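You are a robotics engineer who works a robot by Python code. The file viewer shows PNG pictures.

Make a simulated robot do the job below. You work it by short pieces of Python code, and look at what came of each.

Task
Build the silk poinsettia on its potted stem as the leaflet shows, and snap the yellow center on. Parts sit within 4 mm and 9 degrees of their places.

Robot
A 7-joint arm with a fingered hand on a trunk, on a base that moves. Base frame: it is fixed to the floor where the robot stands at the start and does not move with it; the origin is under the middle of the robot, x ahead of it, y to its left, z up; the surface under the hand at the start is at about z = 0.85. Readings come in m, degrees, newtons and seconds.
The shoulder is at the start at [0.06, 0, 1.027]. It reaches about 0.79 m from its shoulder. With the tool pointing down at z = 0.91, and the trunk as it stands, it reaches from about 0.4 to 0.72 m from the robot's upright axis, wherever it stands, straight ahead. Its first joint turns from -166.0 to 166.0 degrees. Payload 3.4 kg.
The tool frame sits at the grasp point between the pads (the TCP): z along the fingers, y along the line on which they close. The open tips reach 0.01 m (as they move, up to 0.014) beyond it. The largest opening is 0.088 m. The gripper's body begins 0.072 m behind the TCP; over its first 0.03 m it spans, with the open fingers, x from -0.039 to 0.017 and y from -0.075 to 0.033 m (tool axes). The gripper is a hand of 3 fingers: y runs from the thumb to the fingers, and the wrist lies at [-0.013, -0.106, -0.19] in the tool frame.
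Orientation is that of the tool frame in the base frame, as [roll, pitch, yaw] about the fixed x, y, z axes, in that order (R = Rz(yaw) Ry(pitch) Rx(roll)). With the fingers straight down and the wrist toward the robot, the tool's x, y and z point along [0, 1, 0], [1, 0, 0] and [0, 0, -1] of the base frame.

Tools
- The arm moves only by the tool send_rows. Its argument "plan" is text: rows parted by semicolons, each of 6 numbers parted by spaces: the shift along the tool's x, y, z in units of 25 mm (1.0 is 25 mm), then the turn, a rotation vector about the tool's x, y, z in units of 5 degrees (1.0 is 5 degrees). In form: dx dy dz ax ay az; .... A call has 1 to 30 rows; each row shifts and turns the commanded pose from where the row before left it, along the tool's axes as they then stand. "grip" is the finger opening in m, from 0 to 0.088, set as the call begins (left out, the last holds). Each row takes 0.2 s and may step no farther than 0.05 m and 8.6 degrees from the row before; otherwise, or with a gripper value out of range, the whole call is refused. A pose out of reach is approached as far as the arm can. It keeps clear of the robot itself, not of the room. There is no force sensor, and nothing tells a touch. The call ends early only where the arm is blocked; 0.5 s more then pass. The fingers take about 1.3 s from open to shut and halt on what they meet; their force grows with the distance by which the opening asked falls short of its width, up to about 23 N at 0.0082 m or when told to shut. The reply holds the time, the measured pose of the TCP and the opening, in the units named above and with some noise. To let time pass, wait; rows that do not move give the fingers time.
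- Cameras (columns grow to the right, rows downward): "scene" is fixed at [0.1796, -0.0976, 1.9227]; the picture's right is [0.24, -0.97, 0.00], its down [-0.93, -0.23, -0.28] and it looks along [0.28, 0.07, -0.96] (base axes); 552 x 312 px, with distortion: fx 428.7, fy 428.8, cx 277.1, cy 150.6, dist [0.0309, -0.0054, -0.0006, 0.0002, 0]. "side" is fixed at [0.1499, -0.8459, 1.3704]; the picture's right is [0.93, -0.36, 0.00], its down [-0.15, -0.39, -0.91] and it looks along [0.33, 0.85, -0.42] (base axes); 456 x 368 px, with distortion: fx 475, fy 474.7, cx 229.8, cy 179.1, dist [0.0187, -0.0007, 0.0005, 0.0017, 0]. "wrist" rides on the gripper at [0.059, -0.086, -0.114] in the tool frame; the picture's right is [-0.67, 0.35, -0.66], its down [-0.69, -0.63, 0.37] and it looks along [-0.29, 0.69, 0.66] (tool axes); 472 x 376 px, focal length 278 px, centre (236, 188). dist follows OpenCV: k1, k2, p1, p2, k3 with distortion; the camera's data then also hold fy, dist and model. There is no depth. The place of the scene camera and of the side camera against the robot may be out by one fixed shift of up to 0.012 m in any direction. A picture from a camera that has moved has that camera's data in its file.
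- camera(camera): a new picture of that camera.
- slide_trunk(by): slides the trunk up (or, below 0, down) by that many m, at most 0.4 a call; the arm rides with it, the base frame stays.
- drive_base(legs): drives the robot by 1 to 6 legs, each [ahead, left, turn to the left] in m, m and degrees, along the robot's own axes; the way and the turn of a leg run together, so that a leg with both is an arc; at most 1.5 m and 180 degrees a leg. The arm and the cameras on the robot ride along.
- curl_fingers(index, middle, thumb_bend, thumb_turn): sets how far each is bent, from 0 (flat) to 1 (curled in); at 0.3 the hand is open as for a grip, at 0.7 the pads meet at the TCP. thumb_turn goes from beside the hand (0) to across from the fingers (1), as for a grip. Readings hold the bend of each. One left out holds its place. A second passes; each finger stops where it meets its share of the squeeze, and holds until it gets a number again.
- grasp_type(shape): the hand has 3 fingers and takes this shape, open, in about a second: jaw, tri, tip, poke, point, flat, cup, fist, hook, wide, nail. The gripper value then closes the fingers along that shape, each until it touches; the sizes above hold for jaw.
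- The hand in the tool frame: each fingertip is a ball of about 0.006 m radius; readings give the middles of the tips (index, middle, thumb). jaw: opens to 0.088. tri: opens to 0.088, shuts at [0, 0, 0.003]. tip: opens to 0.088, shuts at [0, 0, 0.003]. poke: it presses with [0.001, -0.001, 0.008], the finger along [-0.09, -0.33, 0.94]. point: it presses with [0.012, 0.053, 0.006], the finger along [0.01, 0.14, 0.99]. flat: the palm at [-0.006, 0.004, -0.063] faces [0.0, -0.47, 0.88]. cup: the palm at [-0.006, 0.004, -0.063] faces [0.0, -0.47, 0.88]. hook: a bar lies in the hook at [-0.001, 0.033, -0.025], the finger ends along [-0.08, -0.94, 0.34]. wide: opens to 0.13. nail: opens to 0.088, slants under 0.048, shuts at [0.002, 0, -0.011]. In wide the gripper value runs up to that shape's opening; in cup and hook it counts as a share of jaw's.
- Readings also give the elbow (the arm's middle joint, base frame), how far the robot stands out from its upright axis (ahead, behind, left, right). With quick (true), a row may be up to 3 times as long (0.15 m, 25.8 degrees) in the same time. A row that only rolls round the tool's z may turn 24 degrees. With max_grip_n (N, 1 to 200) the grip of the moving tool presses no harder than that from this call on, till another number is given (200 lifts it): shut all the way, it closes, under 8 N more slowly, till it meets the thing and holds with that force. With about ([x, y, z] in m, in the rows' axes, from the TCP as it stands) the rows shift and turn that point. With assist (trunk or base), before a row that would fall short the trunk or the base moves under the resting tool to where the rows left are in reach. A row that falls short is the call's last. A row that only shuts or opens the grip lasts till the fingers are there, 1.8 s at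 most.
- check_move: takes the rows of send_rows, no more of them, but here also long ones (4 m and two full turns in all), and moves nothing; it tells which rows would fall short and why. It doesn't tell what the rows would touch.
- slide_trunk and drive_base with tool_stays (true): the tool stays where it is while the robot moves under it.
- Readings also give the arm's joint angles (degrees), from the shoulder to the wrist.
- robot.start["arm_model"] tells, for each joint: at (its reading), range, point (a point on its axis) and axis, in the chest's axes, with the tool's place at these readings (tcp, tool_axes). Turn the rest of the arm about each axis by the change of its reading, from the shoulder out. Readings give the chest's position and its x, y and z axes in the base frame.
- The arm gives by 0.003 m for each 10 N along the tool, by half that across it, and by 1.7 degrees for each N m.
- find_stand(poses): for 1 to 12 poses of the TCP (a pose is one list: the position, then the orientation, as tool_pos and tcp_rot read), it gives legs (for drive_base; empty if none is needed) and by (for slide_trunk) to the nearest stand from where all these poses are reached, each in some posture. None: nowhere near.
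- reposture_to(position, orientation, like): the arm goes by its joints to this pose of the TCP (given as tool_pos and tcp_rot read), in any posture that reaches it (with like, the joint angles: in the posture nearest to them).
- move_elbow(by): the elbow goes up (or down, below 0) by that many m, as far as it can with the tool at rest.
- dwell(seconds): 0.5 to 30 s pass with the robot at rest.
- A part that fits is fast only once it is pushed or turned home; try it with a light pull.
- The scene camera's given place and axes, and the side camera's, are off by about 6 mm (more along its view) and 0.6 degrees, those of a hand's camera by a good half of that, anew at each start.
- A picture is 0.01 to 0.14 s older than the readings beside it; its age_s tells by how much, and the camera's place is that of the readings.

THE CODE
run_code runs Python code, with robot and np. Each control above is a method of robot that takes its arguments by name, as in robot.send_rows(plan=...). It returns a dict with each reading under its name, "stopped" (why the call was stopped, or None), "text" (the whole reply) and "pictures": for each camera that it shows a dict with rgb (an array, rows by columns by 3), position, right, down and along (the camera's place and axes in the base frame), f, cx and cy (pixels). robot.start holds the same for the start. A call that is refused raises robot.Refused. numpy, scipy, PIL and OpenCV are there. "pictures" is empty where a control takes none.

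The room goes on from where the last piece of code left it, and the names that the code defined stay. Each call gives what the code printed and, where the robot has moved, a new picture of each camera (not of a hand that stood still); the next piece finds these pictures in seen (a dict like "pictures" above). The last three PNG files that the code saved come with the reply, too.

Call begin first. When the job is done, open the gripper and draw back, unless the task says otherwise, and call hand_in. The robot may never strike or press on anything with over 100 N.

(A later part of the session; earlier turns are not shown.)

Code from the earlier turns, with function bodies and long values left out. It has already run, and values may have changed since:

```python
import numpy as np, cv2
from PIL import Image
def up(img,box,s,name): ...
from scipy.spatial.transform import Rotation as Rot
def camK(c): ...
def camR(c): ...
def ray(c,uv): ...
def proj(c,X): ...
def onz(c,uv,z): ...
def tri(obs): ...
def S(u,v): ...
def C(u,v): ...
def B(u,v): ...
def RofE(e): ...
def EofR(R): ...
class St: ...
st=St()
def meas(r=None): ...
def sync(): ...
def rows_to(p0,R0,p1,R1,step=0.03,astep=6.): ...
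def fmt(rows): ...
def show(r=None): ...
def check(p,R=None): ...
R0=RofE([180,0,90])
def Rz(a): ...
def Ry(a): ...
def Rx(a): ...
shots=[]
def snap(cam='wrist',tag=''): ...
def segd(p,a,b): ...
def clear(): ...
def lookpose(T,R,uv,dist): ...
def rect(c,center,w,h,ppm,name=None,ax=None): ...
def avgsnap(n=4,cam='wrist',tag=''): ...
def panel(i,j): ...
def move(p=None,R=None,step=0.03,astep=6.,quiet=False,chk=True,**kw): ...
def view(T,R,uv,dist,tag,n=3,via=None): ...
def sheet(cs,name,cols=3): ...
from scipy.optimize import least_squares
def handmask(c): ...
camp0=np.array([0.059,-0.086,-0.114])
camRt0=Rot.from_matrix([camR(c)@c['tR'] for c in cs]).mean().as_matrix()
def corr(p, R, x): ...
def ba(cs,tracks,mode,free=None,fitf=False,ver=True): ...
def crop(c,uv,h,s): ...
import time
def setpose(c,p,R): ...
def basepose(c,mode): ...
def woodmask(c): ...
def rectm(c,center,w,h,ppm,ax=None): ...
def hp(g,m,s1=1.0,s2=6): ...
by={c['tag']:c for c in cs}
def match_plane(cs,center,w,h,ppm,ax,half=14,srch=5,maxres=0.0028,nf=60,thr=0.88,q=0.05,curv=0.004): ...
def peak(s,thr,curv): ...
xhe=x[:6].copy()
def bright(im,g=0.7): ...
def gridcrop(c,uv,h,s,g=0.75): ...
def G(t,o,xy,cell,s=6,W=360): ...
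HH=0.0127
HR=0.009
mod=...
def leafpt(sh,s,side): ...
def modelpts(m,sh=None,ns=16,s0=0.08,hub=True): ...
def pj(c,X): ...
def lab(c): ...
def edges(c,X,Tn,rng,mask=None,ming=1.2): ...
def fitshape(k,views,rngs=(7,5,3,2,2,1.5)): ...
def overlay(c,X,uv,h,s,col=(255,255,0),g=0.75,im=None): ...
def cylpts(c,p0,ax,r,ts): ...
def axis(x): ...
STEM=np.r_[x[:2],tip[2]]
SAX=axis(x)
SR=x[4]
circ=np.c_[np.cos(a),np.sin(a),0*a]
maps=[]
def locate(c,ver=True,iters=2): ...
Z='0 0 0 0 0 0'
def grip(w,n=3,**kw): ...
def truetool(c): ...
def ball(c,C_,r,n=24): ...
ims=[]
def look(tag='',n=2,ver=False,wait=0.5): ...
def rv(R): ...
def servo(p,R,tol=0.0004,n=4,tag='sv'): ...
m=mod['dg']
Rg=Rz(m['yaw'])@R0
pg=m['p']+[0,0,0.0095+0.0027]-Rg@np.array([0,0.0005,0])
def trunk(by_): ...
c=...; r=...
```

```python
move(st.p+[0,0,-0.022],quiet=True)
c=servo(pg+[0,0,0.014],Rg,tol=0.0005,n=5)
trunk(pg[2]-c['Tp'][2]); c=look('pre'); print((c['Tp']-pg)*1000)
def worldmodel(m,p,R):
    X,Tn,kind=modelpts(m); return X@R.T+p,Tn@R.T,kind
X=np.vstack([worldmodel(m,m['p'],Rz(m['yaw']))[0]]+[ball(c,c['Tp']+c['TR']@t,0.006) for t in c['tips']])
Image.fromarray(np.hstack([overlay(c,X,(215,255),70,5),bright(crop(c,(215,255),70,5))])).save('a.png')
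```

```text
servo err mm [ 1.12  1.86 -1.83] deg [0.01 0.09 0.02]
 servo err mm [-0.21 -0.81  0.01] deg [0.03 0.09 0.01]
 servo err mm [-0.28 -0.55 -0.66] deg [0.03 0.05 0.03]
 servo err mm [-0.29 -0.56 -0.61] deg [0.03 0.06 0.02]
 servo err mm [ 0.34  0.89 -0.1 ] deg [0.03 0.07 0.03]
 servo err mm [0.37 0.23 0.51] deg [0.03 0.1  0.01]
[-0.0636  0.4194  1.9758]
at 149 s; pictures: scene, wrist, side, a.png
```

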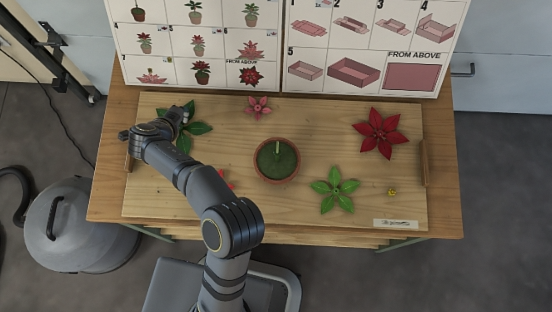

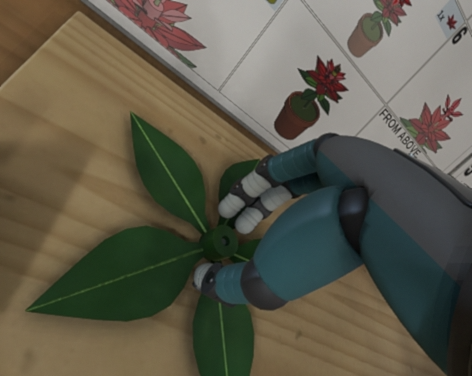

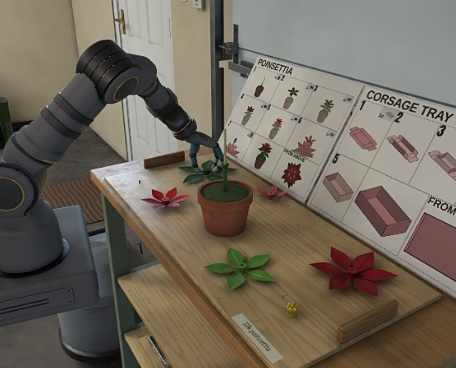

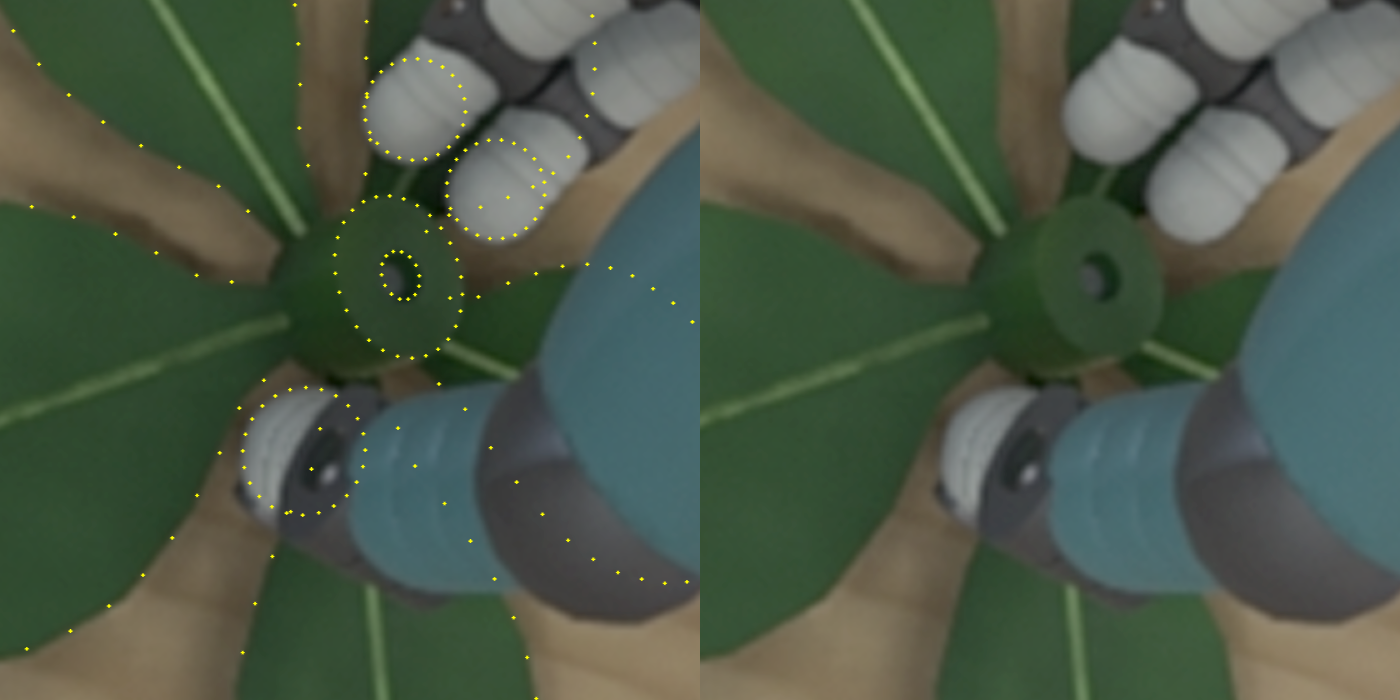

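```python
print(st.last['text'])
for s_ in shots[-3:]: print(s_['tag'],s_['Tp'],s_['tp'],s_['cp'],np.round(rv(s_['TR']@Rg.T),2),s_['tips'].tolist())
locate(c)
```

```text
time_s: 149.0
tool_pos: [0.4979, 0.2287, 0.8755]
tcp_rot: [179.9, 0.0, 82.3]
grip_width: 0.0315
shape: tri
bend: [0.56, 0.56, 0.56, 1.0]
fingertips: [[0.007, 0.0208, 0.0027], [-0.0078, 0.0212, 0.0032], [0.0, -0.0221, 0.0027]]
joint angles: [13.2, 41.7, 60.6, 104.2, -85.8, 55.6, 95.7]
elbow: [0.2439, -0.015, 1.1937]
trunk travel left (down, up): [-0.486, 0.103]
robot x, y, heading: [0.0012, 0.0049, 0.1]
stands out: [0.55, 0.245, 0.32, 0.237]
chest position: [-0.0006, 0.0013, 1.0135]
chest axes: [[1.0, 0.0, 0.0006], [0.0, 1.0, -0.0006], [-0.0006, 0.0006, 1.0]]
sv [0.4993 0.2274 0.8859] [0.4986 0.2269 0.8851] [0.4978 0.2257 0.8861] [-0.03 -0.07 -0.03] [[0.007, 0.0208, 0.0027], [-0.0078, 0.0212, 0.0032], [0.0002, -0.0231, 0.0031]]
sv [0.4993 0.228  0.8853] [0.4977 0.2275 0.886 ] [0.4981 0.2266 0.886 ] [-0.03 -0.1  -0.01] [[0.007, 0.0208, 0.0027], [-0.0078, 0.0212, 0.0032], [0.0002, -0.0231, 0.0031]]
pre [0.4996 0.2287 0.8738] [0.4979 0.2287 0.8755] [0.4981 0.2266 0.8725] [ 0.04 -0.2  -0.01] [[0.007, 0.0208, 0.0027], [-0.0078, 0.0212, 0.0032], [0.0, -0.0221, 0.0027]]
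loc n [18, 5] dx [-0.42  0.58  0.58 -0.06 -0.04 -0.07] med px 0.06 sd [0.12 0.13 0.11 0.04 0.03 0.02]
at 149 s; pictures: none, as the robot has not moved
```

```python
def rep(c,p,R=None):
    print('  TCP-err mm',np.round((c['Tp']-p)*1000,2),'cmd z',round((st.p[2]-p[2])*1000,2),'rot',np.round(rv(c['TR']@(R if R is not None else st.R).T),2),'tips',np.round(c['tips']*1000,1).tolist())
trunk(0.003); c=look(); rep(c,pg)
grip(0.021,5,max_grip_n=5); c=look(); rep(c,pg)
for i in range(3):
    trunk(-0.0013); c=look(); rep(c,pg)
Image.fromarray(np.hstack([overlay(c,worldmodel(m,m['p'],Rz(m['yaw']))[0],(215,255),70,5),bright(crop(c,(215,255),70,5))])).save('a.png')
```

```text
TCP-err mm [-0.02  0.26  2.6 ] cmd z 3.74 rot [-0.04 -0.11 -0.03] tips [[6.7, 19.8, 3.6], [-7.8, 21.2, 3.2], [0.3, -21.3, 2.0]]
grip 0.021 -> 0.0224 [0.61, 0.61, 0.59, 1.0] [[0.0067, 0.0157, 0.003], [-0.0078, 0.0161, 0.0037], [0.0, -0.0166, 0.0018]] None
  TCP-err mm [0.06 0.23 2.4 ] cmd z 3.74 rot [-0.04 -0.11 -0.04] tips [[6.7, 15.7, 3.0], [-7.8, 16.1, 3.7], [0.0, -16.6, 1.8]]
  TCP-err mm [ 0.18 -0.06  1.64] cmd z 2.44 rot [-0.03 -0.15 -0.05] tips [[6.7, 15.7, 3.0], [-7.8, 16.1, 3.7], [0.0, -16.6, 1.8]]
  TCP-err mm [-0.02 -0.02  1.97] cmd z 1.14 rot [ 0.01 -0.14 -0.01] tips [[7.7, 16.2, 3.2], [-7.8, 16.1, 3.7], [0.3, -17.1, 3.0]]
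  TCP-err mm [ 0.14 -0.03  0.47] cmd z -0.16 rot [-0.02 -0.23 -0.04] tips [[7.4, 13.1, 1.6], [-7.9, 14.0, 3.4], [0.3, -12.9, 0.7]]
at 156 s; pictures: scene, wrist, side, a.png
```

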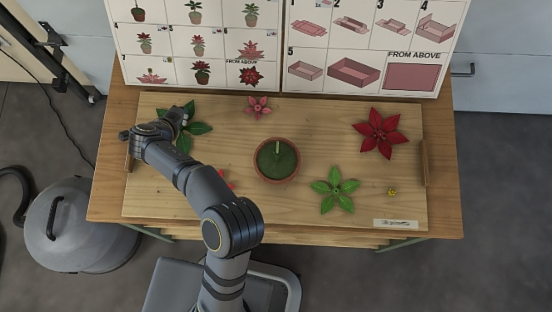

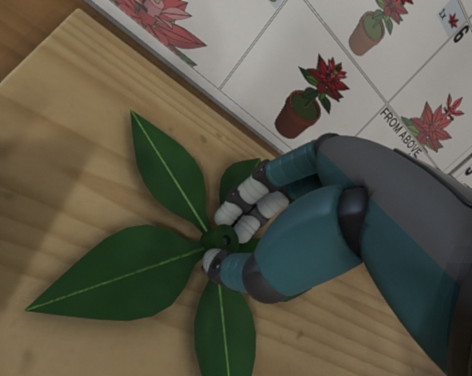

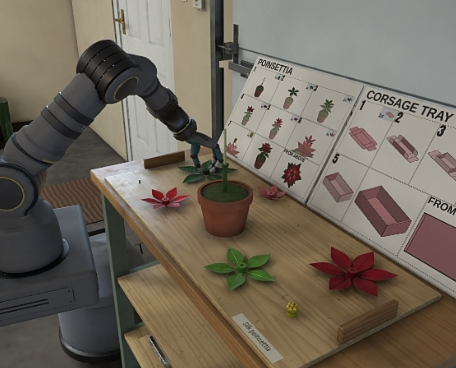

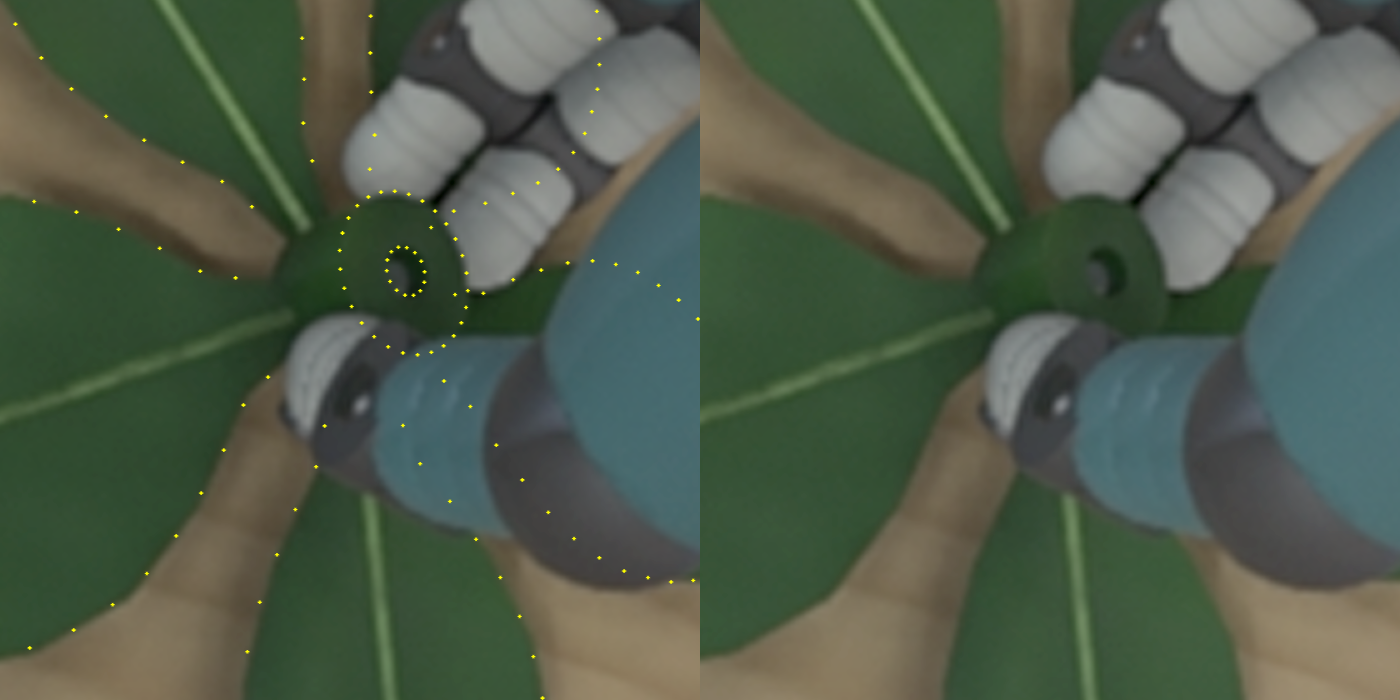

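```python
def fingermask(c):
    m=handmask(c)
    # remove grey/teal finger pixels near the tips
    for t in c['tips']:
        for k in np.linspace(0,1,6):
            C_=c['Tp']+c['TR']@(t+k*np.array([0,np.sign(t[1])*0.012,-0.03]))
            cv2.fillConvexPoly(m,pj(c,ball(c,C_,0.0085+0.002*k)).round().astype('i4'),0)
    return m
def handmask(c):
    m=np.full((376,472),255,'u1')
    cv2.fillPoly(m,[np.array([(232,215),(232,170),(318,126),(380,138),(472,175),(472,376),(425,376),(355,275),(262,310),(240,300),(243,250)])],0)
    tp=c['tips']
    if tp[2][1]<-0.03: cv2.fillPoly(m,[np.array([(155,330),(200,280),(290,200),(350,270),(180,365)])],0)
    Rc=Rot.from_rotvec(np.radians(xhe[3:])).as_matrix()@camRt0; pc=camp0+camRt0.T@(xhe[:3]/1000)
    for t in tp:
        for k in np.linspace(0,1,8):
            Xc=Rc@(t+k*np.array([0,np.sign(t[1])*0.010,-0.03])-pc); r=(0.0078+0.003*k)/Xc[2]*278.1
            cv2.circle(m,tuple(int(v) for v in Xc[:2]/Xc[2]*278.1+[236,188]),int(r+1),0,-1)
    m[:2]=0;m[-2:]=0;m[:,:2]=0;m[:,-2:]=0
    return m
def fitpose(c,m,p,R,rngs=(5,3,2,1.5),prior=(0.003,5.),ver=True):
    X0,T0,kind=modelpts(m,ns=20); mask=handmask(c); x=np.zeros(6)
    piv=np.array([0,0,0.01])
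    def pose(x):
        R2=Rot.from_rotvec(np.radians(x[3:])).as_matrix()@R; return p+x[:3]/1000+R@piv-R2@piv,R2
    for rng in rngs:
        p2,R2=pose(x); X=X0@R2.T+p2; q,nn,ok,g=edges(c,X,T0@R2.T,rng,mask)
        # leaf points hidden behind the hub
        hull=cv2.convexHull(pj(c,np.vstack([circ*HR*1.1,circ*HR*1.1+[0,0,HH]])@R2.T+p2).astype('f4'))
        ok&=np.array([k<0 or cv2.pointPolygonTest(hull,(float(u),float(v)),False)<0 for k,(u,v) in zip(kind,pj(c,X))])
        def res(x):
            p2,R2=pose(x); return np.r_[((pj(c,X0@R2.T+p2)-q)*nn).sum(1)[ok]/0.3,x[:3]/1000/prior[0],x[3:]/prior[1]]
        s=least_squares(res,x,loss='cauchy',f_scale=max(1,rng/1.5)); x=s.x
    p2,R2=pose(x); sd_=np.sqrt(np.diag(np.linalg.inv(s.jac.T@s.jac)))
    if ver: print('  fit n',ok.sum(),'med px %.2f'%(np.median(np.abs(s.fun[:-6]))*0.3),'dx',np.round(x,2),'sd',np.round(sd_,2))
    return p2,R2
def tiltyaw(R): return np.round(np.degrees(R[:2,2]),2),round(float(np.degrees(np.arctan2(R[1,0],R[0,0]))),2)
def pic(c,m,p,R,name='a.png',extra=None):
    X=np.vstack([worldmodel(m,p,R)[0]]+([extra] if extra is not None else []))
    Image.fromarray(np.hstack([overlay(c,X,(170,220),170,2),overlay(c,X,(215,255),68,5)])).save(name)
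c=look(); p1,R1=fitpose(c,m,m['p'],Rz(m['yaw'])); print(p1-m['p'],tiltyaw(R1))
grip(0.0,6,max_grip_n=6); c=look(); rep(c,pg); p1,R1=fitpose(c,m,m['p'],Rz(m['yaw'])); print(p1-m['p'],tiltyaw(R1))
trunk(0.003); c=look(); rep(c,pg); p1,R1=fitpose(c,m,p1+[0,0,0.002],R1); print(p1-m['p'],tiltyaw(R1))
pic(c,m,p1,R1,extra=np.vstack([ball(c,c['Tp']+c['TR']@t,0.006) for t in c['tips']]))
```

```text
fit n 130 med px 0.10 dx [-0.26  0.04  0.43  0.04  0.34 -0.08] sd [0.06 0.05 0.08 0.11 0.11 0.03]
[-0.0003  0.      0.0004] (array([ 0.34, -0.04]), -7.74)
grip 0.0 -> 0.0152 [0.66, 0.66, 0.63, 1.0] [[0.007, 0.0104, 0.0033], [-0.0064, 0.0118, 0.0029], [0.0, -0.013, 0.0015]] None
  TCP-err mm [ 0.27 -0.03  0.84] cmd z -0.16 rot [-0.03 -0.24 -0.06] tips [[7.0, 10.4, 3.3], [-6.4, 11.8, 2.9], [0.0, -13.0, 1.5]]
  fit n 127 med px 0.09 dx [-0.21  0.02  0.4   0.02  0.46 -0.79] sd [0.05 0.05 0.08 0.11 0.11 0.03]
[-0.0003  0.      0.0004] (array([ 0.46, -0.03]), -8.46)
  TCP-err mm [ 0.29 -0.31  1.4 ] cmd z 2.84 rot [-0.05 -0.07 -0.04] tips [[7.0, 10.4, 3.3], [-6.4, 11.8, 2.9], [0.0, -13.0, 1.5]]
  fit n 128 med px 0.09 dx [ 0.11 -0.22 -1.58  0.3   0.56  0.08] sd [0.05 0.05 0.08 0.11 0.1  0.03]
[-0.0003 -0.0002  0.0008] (array([ 1.02, -0.33]), -8.38)
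at 160 s; pictures: scene, wrist, side, a.png
```

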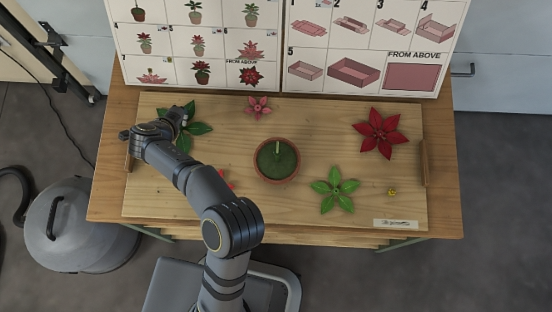

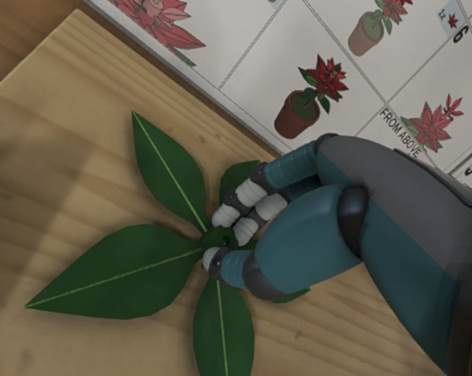

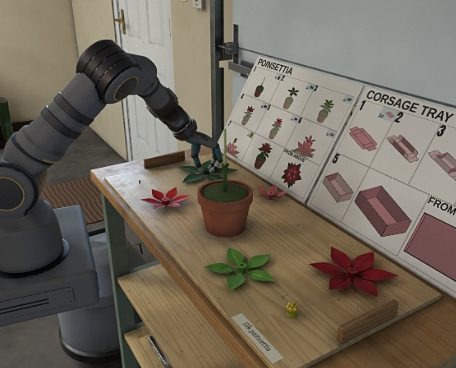

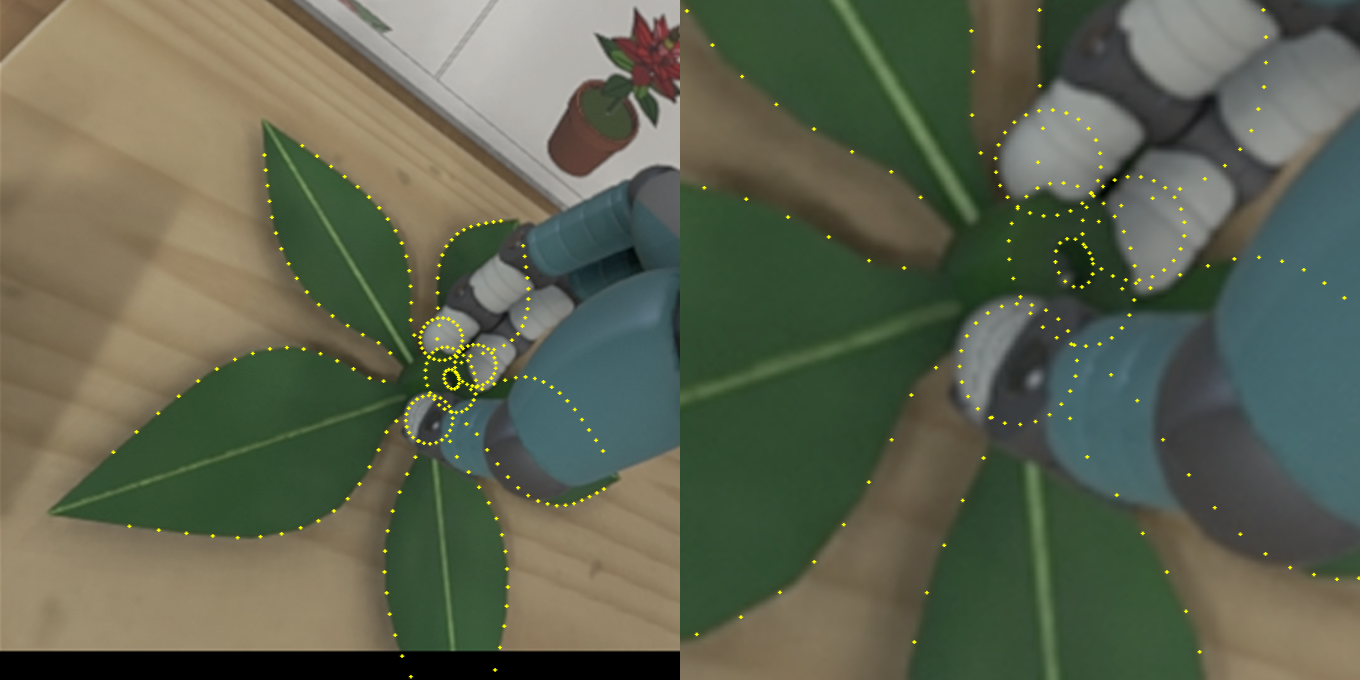

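```python
def sethold(c,p,R): st.hp=c['TR'].T@(p-c['Tp']); st.hR=c['TR'].T@R; print('  in hand mm',np.round(st.hp*1000,2),'axis',np.round(np.degrees(st.hR[:2,2]),2),'| world',np.round(p,4),tiltyaw(R))
def lookpart(m,tag='',n=2,rngs=(4,2,1.5),ver=True,wait=0.5):
    c=look(tag,n=n,ver=ver,wait=wait); p,R=fitpose(c,m,c['Tp']+c['TR']@st.hp,c['TR']@st.hR,rngs=rngs,ver=ver); sethold(c,p,R); return c,p,R
sethold(c,p1,R1)
trunk(0.008); c,p1,R1=lookpart(m)
trunk(0.02); c,p1,R1=lookpart(m)
trunk(0.05); c,p1,R1=lookpart(m); print(st.last['trunk travel left (down, up)'],st.last['grip_width'])
pic(c,m,p1,R1)
```

```text
in hand mm [ 0.09 -0.1  12.78] axis [-0.23  1.13] | world [0.4998 0.228  0.8604] (array([ 1.02, -0.33]), -8.38)
loc n [19, 5] dx [-0.59  0.91 -0.12 -0.09 -0.01 -0.01] med px 0.06 sd [0.13 0.13 0.11 0.03 0.03 0.02]
  fit n 127 med px 0.11 dx [ 0.01 -0.03  0.01 -0.02 -0.02 -0.02] sd [0.06 0.05 0.08 0.11 0.11 0.03]
  in hand mm [ 0.06 -0.07 12.77] axis [-0.22  1.1 ] | world [0.4999 0.2284 0.8691] (array([ 0.96, -0.33]), -8.38)
loc n [19, 5] dx [-0.24  0.89 -1.01  0.03  0.01  0.08] med px 0.06 sd [0.17 0.14 0.11 0.03 0.03 0.02]
  fit n 129 med px 0.11 dx [ 0.05 -0.06 -0.11  0.05  0.09 -0.  ] sd [0.06 0.05 0.08 0.11 0.11 0.03]
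  in hand mm [ 0.02 -0.04 12.88] axis [-0.26  1.2 ] | world [0.5    0.2281 0.8891] (array([ 1.14, -0.36]), -8.4)
loc n [33, 3] dx [-0.31  0.6   0.56 -0.08 -0.02 -0.02] med px 0.04 sd [0.13 0.24 0.12 0.05 0.02 0.02]
  fit n 129 med px 0.15 dx [ 0.04 -0.03 -0.07  0.05  0.05 -0.  ] sd [0.06 0.05 0.09 0.12 0.12 0.03]
  in hand mm [-0.   -0.01 12.95] axis [-0.3   1.25] | world [0.4999 0.2281 0.9386] (array([ 1.11, -0.42]), -8.37)
[-0.567, 0.023] 0.0153
at 164 s; pictures: scene, wrist, side, a.png
```

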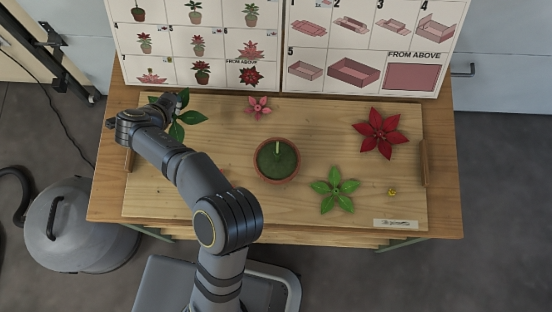

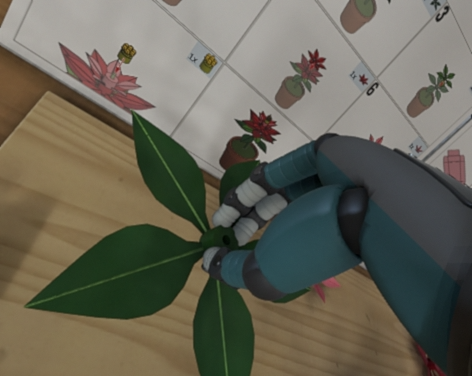

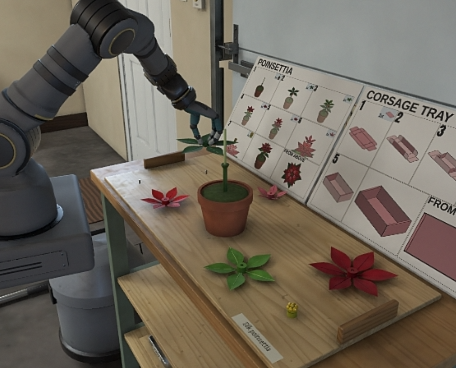

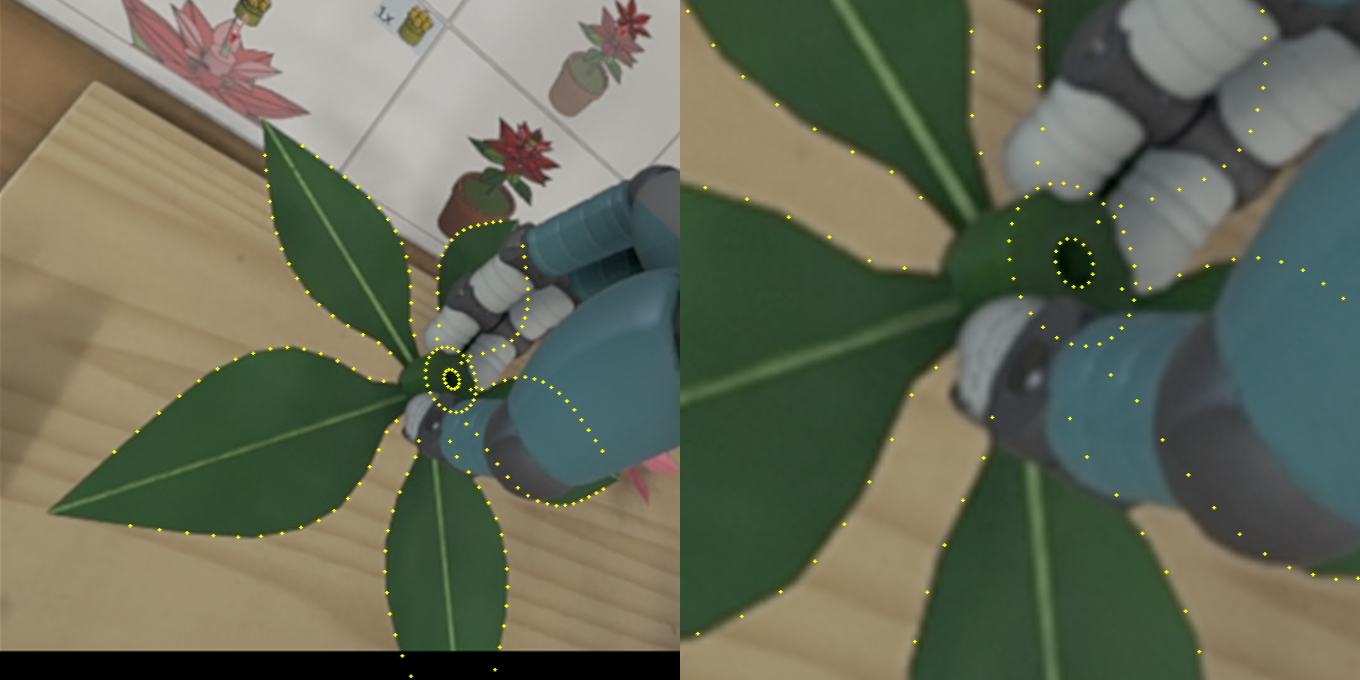

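```python
def toolfor(p,R): Rt=R@st.hR.T; return p-Rt@st.hp,Rt
YAW0=-79.6
yawdes={'dg':YAW0+0,'lg':YAW0+33,'dr':YAW0+6.1,'r':YAW0+39.1,'pk':YAW0+60.8}
Rd=Rz(-7.6)
pt_,Rt_=toolfor(STEM+[0.0,0.0,0.04],Rd)
move([0.49,0.2,pt_[2]],Rt_,step=0.02); 
move(pt_+[0.02,0.03,0],Rt_,step=0.02); clear()
c,p1,R1=lookpart(m,'hover')
ts=np.linspace(-0.07,-0.004,16)
stemX=lambda c:np.vstack([cylpts(c,STEM,SAX,SR,ts)[0],[STEM]])
pic(c,m,p1,R1,extra=stemX(c))
```

```text
err mm [ 2.1  1.8 -2.5] deg [ 0.19 -0.07 -0.2 ] pos [0.4921, 0.2018, 1.1297] rot [178.7, 0.1, 82.9] grip 0.0137 stopped None q [32.9, 25.4, 82.4, 94.4, -61.1, 65.5, 69.3]
err mm [1.8 4.7 0.8] deg [ 0.19 -0.07 -0.2 ] pos [0.4712, -0.0105, 1.133] rot [178.7, 0.1, 82.9] grip 0.0137 stopped None q [90.4, 42.5, 115.9, 112.6, -64.8, 61.4, 47.8]
wrist [ 0.3602 -0.0094  1.3206] elbow [ 0.0901 -0.1654  1.2943] forearm-stem 0.260 hand-stem 0.130
loc n [69, 3] dx [ 0.8   0.49 -0.23 -0.07  0.05 -0.05] med px 0.05 sd [0.25 0.41 0.15 0.06 0.03 0.02]
  fit n 131 med px 0.20 dx [-0.02 -0.18 -0.21  0.18 -1.12 -0.65] sd [0.06 0.06 0.1  0.14 0.14 0.03]
  in hand mm [-0.13  0.19 13.16] axis [-0.61  0.16] | world [ 0.4718 -0.0118  1.1191] (array([-1.27, -0.44]), -8.4)
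at 170 s; pictures: scene, wrist, side, a.png
```

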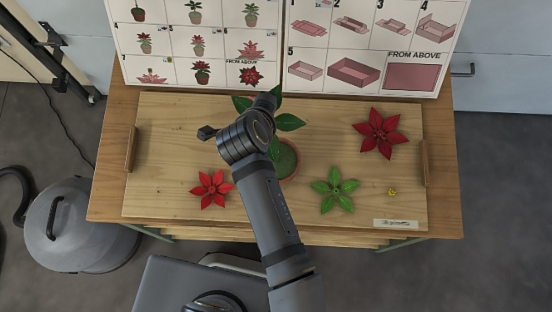

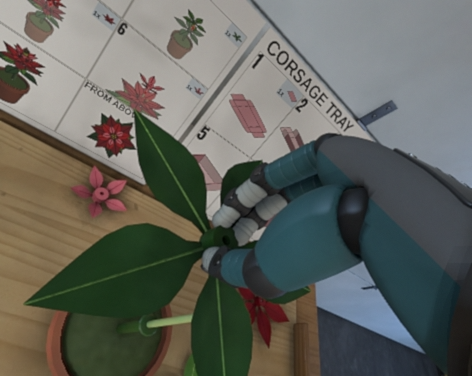

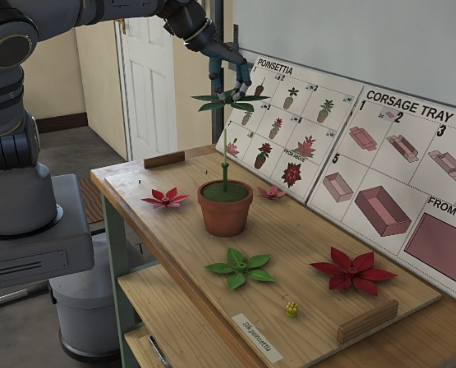

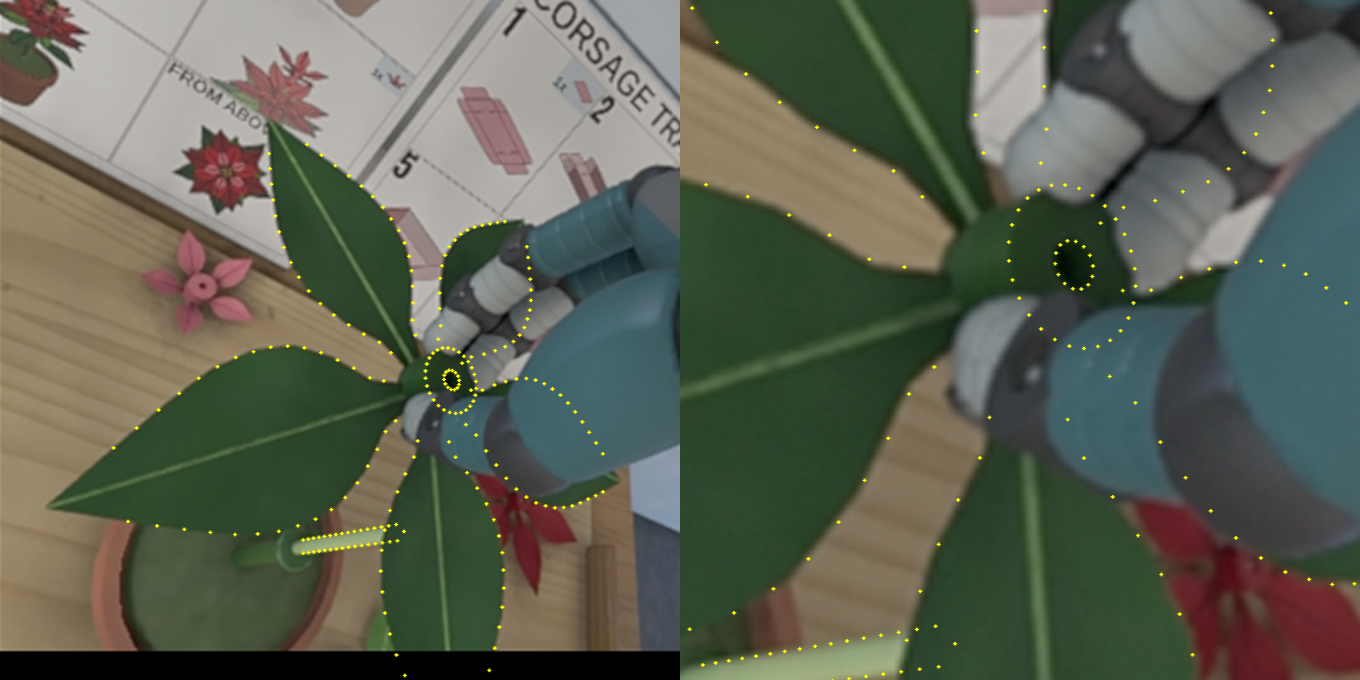

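```python
for mp in maps:
    Mb=cv2.GaussianBlur(mp['M'],(0,0),1.0); mp['Mb']=Mb; mp['gx']=cv2.Sobel(Mb,cv2.CV_32F,1,0,ksize=1)/2; mp['gy']=cv2.Sobel(Mb,cv2.CV_32F,0,1,ksize=1)/2
    mp['ok2']=cv2.erode(mp['ok'].astype('u1'),np.ones((13,13),'u1'))>0
locate0=locate
def locate(c,ver=True):
    locate0(c,ver=False,iters=1)
    p0,Rr0=corr(*basepose(c,'avg'),xhe); x=c['loc'] if c['loc'] is not None else np.zeros(6)
    for it in range(2):
        X=[];Q=[];Dv=[];Wt=[];nn=[]
        for mp in maps:
            g,m_,r=rectm(c,mp['cen'],mp['w'],mp['h'],1200,mp['ax']); m_&=r<0.0032
            if mp is maps[0]:
                pass
            G_=cv2.GaussianBlur(hp(g,m_,0.8,6),(0,0),1.0); ok=(cv2.erode(m_.astype('u1'),np.ones((9,9),'u1'),borderValue=0)>0)&mp['ok2']; H,W=m_.shape;u,v=mp['ax'];k=0;h=9
            def toX(x,y): return mp['cen']+(x-W/2+.5)/1200*u-(y-H/2+.5)/1200*v
            for py in range(h,H-h,16):
                for px in range(h,W-h,16):
                    sl=(slice(py-h,py+h+1),slice(px-h,px+h+1))
                    if not ok[sl].all(): continue
                    a=mp['Mb'][sl].ravel();b=G_[sl].ravel()
                    if np.corrcoef(a,b)[0,1]<0.88: continue
                    J=np.c_[mp['gx'][sl].ravel(),mp['gy'][sl].ravel()];N=np.c_[b,np.ones_like(b)];Pn=np.linalg.pinv(N)
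                    J=J-N@(Pn@J);ar=a-N@(Pn@a)
                    Hh=J.T@J;lam,V=np.linalg.eigh(Hh);d=np.linalg.solve(Hh+1e-9*np.eye(2),J.T@ar)   # a(x-d)=b(x)
                    s2=((ar-J@d)**2).mean()*25+1e-7
                    for l,e in zip(lam,V.T):
                        sig=np.sqrt(s2/max(l,1e-12)+(0.1*r[py,px]*1200)**2)
                        if sig>0.6 or l<0.05*lam[1]: continue
                        X.append(toX(px,py));Q.append(toX(px+e[0]*(d@e),py+e[1]*(d@e)));Dv.append((e[0]*u-e[1]*v,np.cross(u,v)));Wt.append(1200/sig);k+=1
            nn.append(k)
        if len(X)<10: print('few features');return c
        X=np.array(X);Q=np.array(Q);Dv=np.array(Dv);Wt=np.array(Wt); dc=(Q-c['position'])@camR(c).T
        def res(x):
            p,R=corr(p0,Rr0,x);d=dc@R;t=((X-p)*Dv[:,1]).sum(1)/(d*Dv[:,1]).sum(1)
            return np.r_[((p+d*t[:,None]-X)*Dv[:,0]).sum(1)*Wt,x[:3]/0.7,x[3:]/0.1]
        s=least_squares(res,x,loss='soft_l1',f_scale=1.5);x=s.x; setpose(c,*corr(p0,Rr0,x))
    cov=np.linalg.inv(s.jac.T@s.jac); c['loc']=x
    if ver: print('loc n',nn,'dx',np.round(x,2),'med %.2f'%(np.median(np.abs(s.fun[:-6]))),'sd',np.round(np.sqrt(np.diag(cov)),2))
    return c
t0=time.time()
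for t in ['stem0','stem1','stem2','stem4']:
    c_=dict(by[t]); locate(c_); q=by[t]['tp']
    a=camR(by[t])@(q-by[t]['position']); print('   shift at TCP mm',np.round((c_['position']+camR(c_).T@a-q)*1000,2))
old=c['Tp'].copy(); locate(c); c['Tp'],c['TR']=truetool(c); print((c['Tp']-old)*1000, time.time()-t0)
def stemcheck(c,ts_):
    X,Tn=cylpts(c,STEM,SAX,SR,ts_); q,nn,ok,g=edges(c,X,Tn,2.5,handmask(c)); d=((q-pj(c,X))*nn).sum(1)
    sc_=np.linalg.norm(X[::2]-c['position'],axis=1)/278*1000*0.9
    print('stem offset mm',np.round((d[::2]-d[1::2])/2*sc_,2),'width err',np.round((d[::2]+d[1::2])*sc_,1))
stemcheck(c,np.linspace(-0.06,-0.015,8))
```

```text
loc n [568, 197] dx [ 0.04  0.73 -0.89 -0.05  0.01 -0.07] med 0.42 sd [0.12 0.12 0.04 0.01 0.01 0.01]
   shift at TCP mm [ 0.01 -0.12 -0.19]
loc n [590, 249] dx [ 0.9   0.6   0.15 -0.06  0.02  0.01] med 0.45 sd [0.15 0.11 0.03 0.01 0.02 0.  ]
   shift at TCP mm [-0.15 -0.11  0.04]
loc n [470, 153] dx [-0.33 -0.3  -0.71  0.02 -0.08 -0.12] med 0.46 sd [0.11 0.15 0.07 0.02 0.01 0.01]
   shift at TCP mm [-0.15  0.48 -0.35]
loc n [491, 154] dx [-0.04  0.22 -0.47 -0.03 -0.01 -0.07] med 0.37 sd [0.08 0.11 0.04 0.02 0.01 0.01]
   shift at TCP mm [-0.    0.01 -0.14]
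loc n [495, 45] dx [ 0.51  0.97 -0.07 -0.14  0.03 -0.08] med 0.47 sd [0.12 0.2  0.06 0.03 0.01 0.01]
[-0.1388 -0.0841 -0.3969] 11.542479276657104
stem offset mm [0.22 0.22 0.2  0.3  0.35 0.31 0.37 0.37] width err [ 0.3  0.4  0.2  0.1 -0.3 -0.2 -0.3 -0.4]
at 170 s; pictures: none, as the robot has not moved
```

```python
def partservo(m,pd,Rd,tol=0.00035,n=8,gain=0.8,ztol=0.002,atol=0.6):
    for i in range(n+1):
        c,p,R=lookpart(m,'ps',ver=False,rngs=(3,1.5)); e=pd-p; er=Rd@R.T; a=rv(er)
        print(' part err mm',np.round(e*1000,2),'deg',np.round(a,2),'grip',st.last['grip_width'])
        if (np.linalg.norm(e[:2])<tol and abs(e[2])<ztol and np.abs(a).max()<atol) or i==n: return c,p,R
        if abs(e[2])<ztol/2: e[2]=0
        g=gain if np.linalg.norm(e)<0.002 else 1.0
        if np.abs(a).max()>atol*0.7:
            Rn=er@st.R; move(st.p+g*e+(st.R-Rn)@st.hp,Rn,quiet=True)
        else: move(st.p+g*e,quiet=True)
c,p1,R1=lookpart(m,'hover',ver=False)
pd=STEM+[0,0,0.012]
er=Rd@R1.T
move(st.p+[pd[0]-p1[0],pd[1]-p1[1],-0.01],er@st.R,step=0.015)
c,p1,R1=partservo(m,pd,Rd); pic(c,m,p1,R1,extra=stemX(c)); show()
cs_=avgsnap(6,'side'); up(cs_['rgb'],(185,75,275,165),10,'b.png')
```

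```text
in hand mm [-0.12  0.19 13.17] axis [-0.61  0.15] | world [ 0.4716 -0.0119  1.1186] (array([-1.36, -0.47]), -8.39)
err mm [0.2 4.5 0.1] deg [-0.07 -0.03 -0.1 ] pos [0.4476, -0.0441, 1.1223] rot [-180.0, 1.0, 83.8] grip 0.0137 stopped None q [98.0, 47.9, 119.4, 117.1, -65.3, 62.8, 42.9]
  in hand mm [ 0.22 -0.03 13.19] axis [-2.13  1.  ] | world [ 0.4477 -0.0448  1.1093] (array([ 0.87, -1.27]), -7.34)
 part err mm [  1.98  -0.48 -18.07] deg [-1.28 -0.87 -0.25] grip 0.0131
  in hand mm [ 0.28 -0.07 13.23] axis [-2.53  1.3 ] | world [ 0.4504 -0.0465  1.0916] (array([ 0.38, -0.84]), -7.25)
 part err mm [-0.71  1.23 -0.34] deg [-0.84 -0.37 -0.35] grip 0.0131
  in hand mm [ 0.28 -0.09 13.2 ] axis [-2.54  1.25] | world [ 0.4504 -0.0466  1.0907] (array([0.06, 0.13]), -7.75)
 part err mm [-0.69  1.3   0.57] deg [ 0.13 -0.06  0.15] grip 0.0131
  in hand mm [ 0.28 -0.09 13.2 ] axis [-2.53  1.26] | world [ 0.4499 -0.0449  1.0904] (array([0.07, 0.13]), -7.76)
 part err mm [-0.28 -0.38  0.82] deg [ 0.13 -0.07  0.16] grip 0.0131
  in hand mm [ 0.28 -0.08 13.23] axis [-2.55  1.29] | world [ 0.4494 -0.0447  1.0903] (array([0.1 , 0.13]), -7.76)
 part err mm [ 0.29 -0.61  0.94] deg [ 0.13 -0.1   0.16] grip 0.0131
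  in hand mm [ 0.18  0.   12.91] axis [-1.04  1.16] | world [ 0.4491 -0.0456  1.0904] (array([0.14, 1.62]), -6.1)
 part err mm [0.56 0.37 0.84] deg [ 1.62 -0.16 -1.5 ] grip 0.0141
  in hand mm [ 0.2  -0.03 12.9 ] axis [-1.16  1.27] | world [ 0.4492 -0.0452  1.0901] (array([ 0.07, -0.04]), -7.58)
 part err mm [ 0.46 -0.11  1.11] deg [-0.04 -0.07 -0.02] grip 0.0141
  in hand mm [ 0.39  0.05 12.89] axis [-1.09  1.48] | world [ 0.4504 -0.0451  1.0908] (array([0.3 , 0.02]), -9.51)
 part err mm [-0.69 -0.18  0.44] deg [ 0.02 -0.3   1.91] grip 0.0145
  in hand mm [ 0.55  0.1  12.91] axis [-1.17  1.76] | world [ 0.4499 -0.0457  1.0905] (array([ 0.13, -0.18]), -8.77)
 part err mm [-0.2  0.4  0.7] deg [-0.18 -0.13  1.17] grip 0.0149
pos [0.4495, -0.045, 1.1052] rot [178.4, 1.2, 83.6] grip 0.0149 stopped None q [99.4, 47.9, 117.8, 121.0, -68.4, 58.5, 45.7]
at 181 s; pictures: scene, wrist, side, a.png, b.png
```

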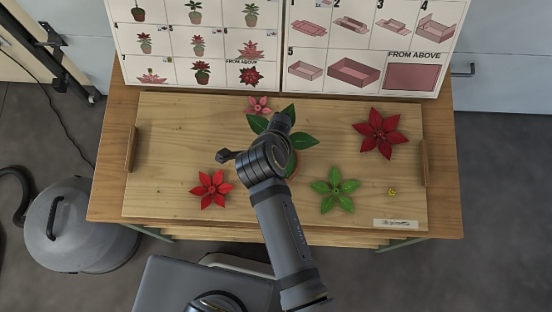

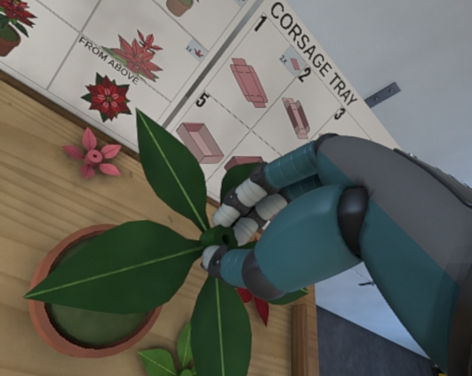

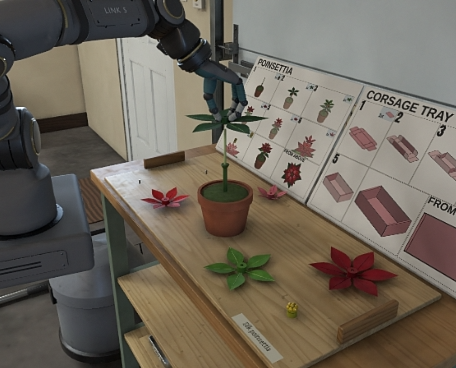

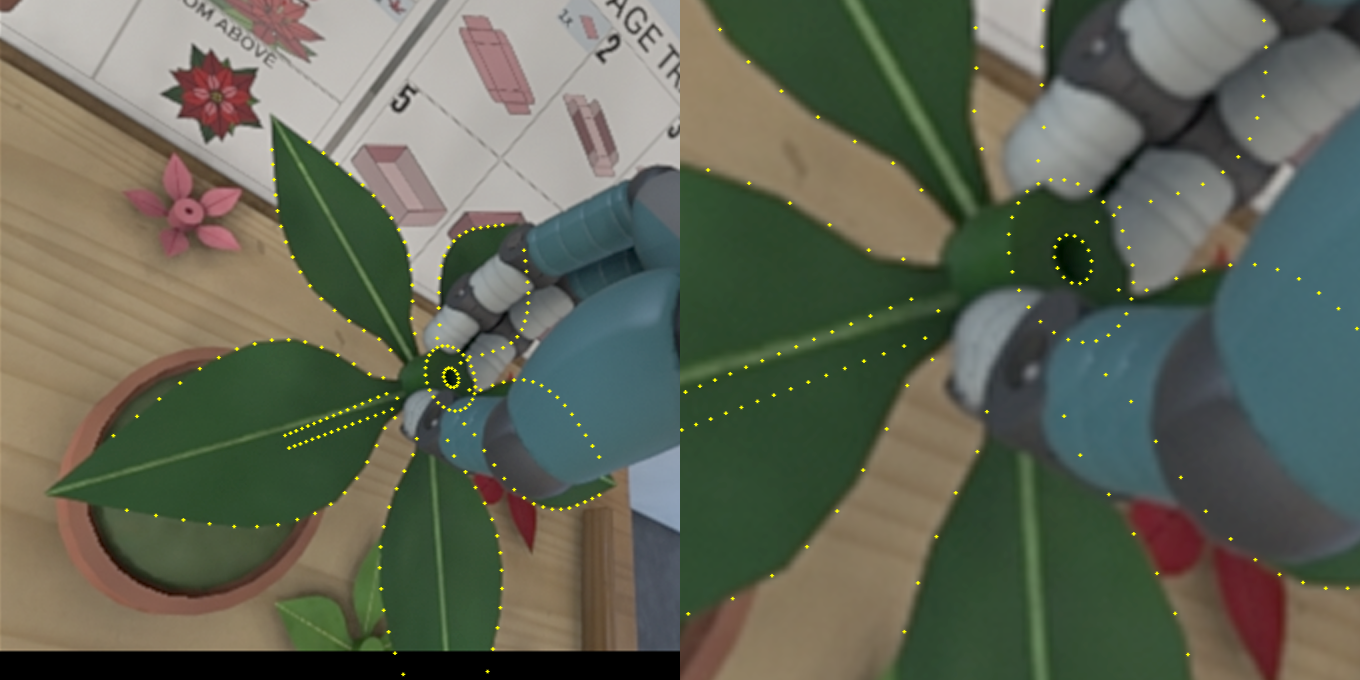

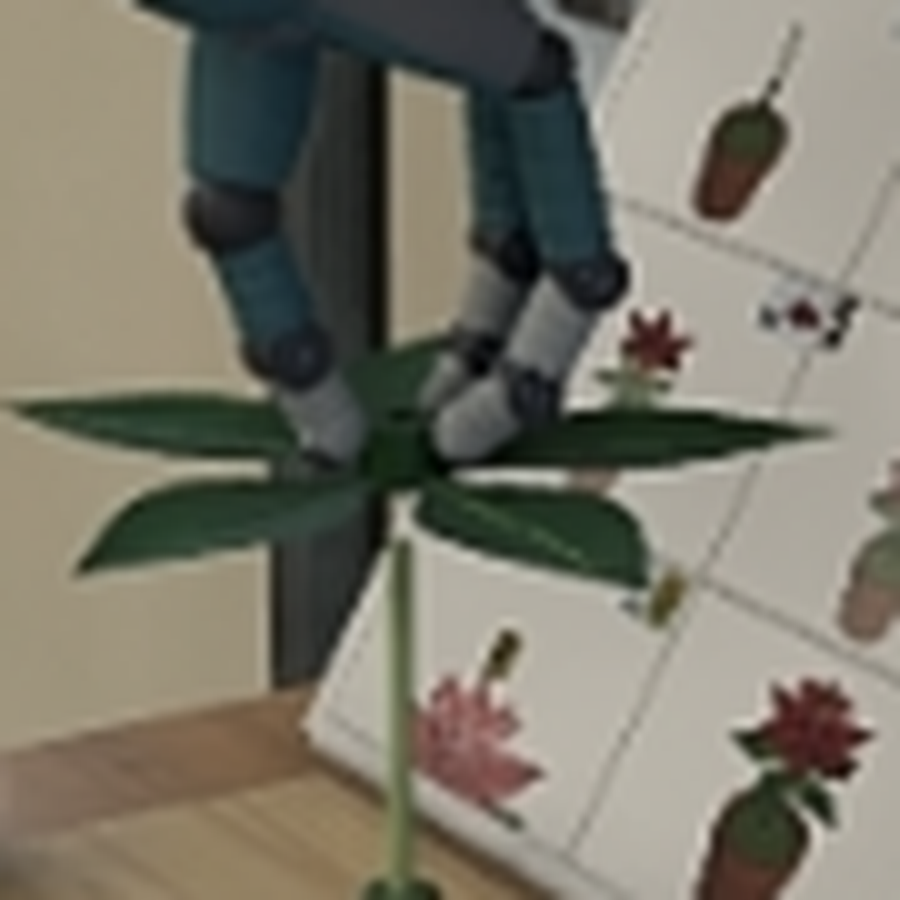

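```python
def stepdown(m,d,ver=False):
    if d: trunk(-d)
    c,p,R=lookpart(m,'dn',ver=ver,rngs=(3,1.5))
    print(' -> hole vs tip mm',np.round((p-STEM)*1000,2),'cmd z %.4f'%st.p[2],'TCP z %.4f'%c['Tp'][2],'grip',st.last['grip_width']); return c,p,R
c,p1,R1=stepdown(m,0.0075)
if np.linalg.norm((p1-STEM)[:2])>0.0006:
    c,p1,R1=partservo(m,STEM+[0,0,0.004],Rd,tol=0.0005,n=4,atol=2.5)
```

```text
in hand mm [ 0.4   0.15 13.32] axis [-2.49  1.48] | world [ 0.4492 -0.0456  1.0825] (array([-0.31, -1.46]), -7.22)
 -> hole vs tip mm [-0.49 -0.37  3.25] cmd z 1.0975 TCP z 1.0958 grip 0.0124
  in hand mm [ 0.4   0.15 13.33] axis [-2.52  1.49] | world [ 0.4492 -0.0457  1.0825] (array([-0.31, -1.49]), -7.2)
 part err mm [0.46 0.4  0.73] deg [-1.49  0.32 -0.4 ] grip 0.0124
  in hand mm [ 0.39  0.14 13.32] axis [-2.52  1.5 ] | world [ 0.4492 -0.0457  1.0825] (array([-0.3, -1.5]), -7.21)
 part err mm [0.47 0.41 0.72] deg [-1.5   0.31 -0.39] grip 0.0124
  in hand mm [ 0.01  0.05 13.01] axis [-0.72  1.2 ] | world [ 0.45   -0.0461  1.0826] (array([-0.38,  0.34]), -6.46)
 part err mm [-0.28  0.85  0.6 ] deg [ 0.34  0.38 -1.14] grip 0.0134
  in hand mm [ 0.03  0.05 13.  ] axis [-0.72  1.22] | world [ 0.4501 -0.0447  1.0835] (array([-0.38,  0.33]), -6.45)
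 part err mm [-0.44 -0.52 -0.21] deg [ 0.33  0.37 -1.15] grip 0.0134
  in hand mm [-0.    0.05 13.01] axis [-0.69  1.19] | world [ 0.4495 -0.0446  1.0823] (array([-0.38,  0.36]), -6.46)
 part err mm [ 0.15 -0.68  0.91] deg [ 0.37  0.38 -1.14] grip 0.0134
at 187 s; pictures: scene, wrist, side
```

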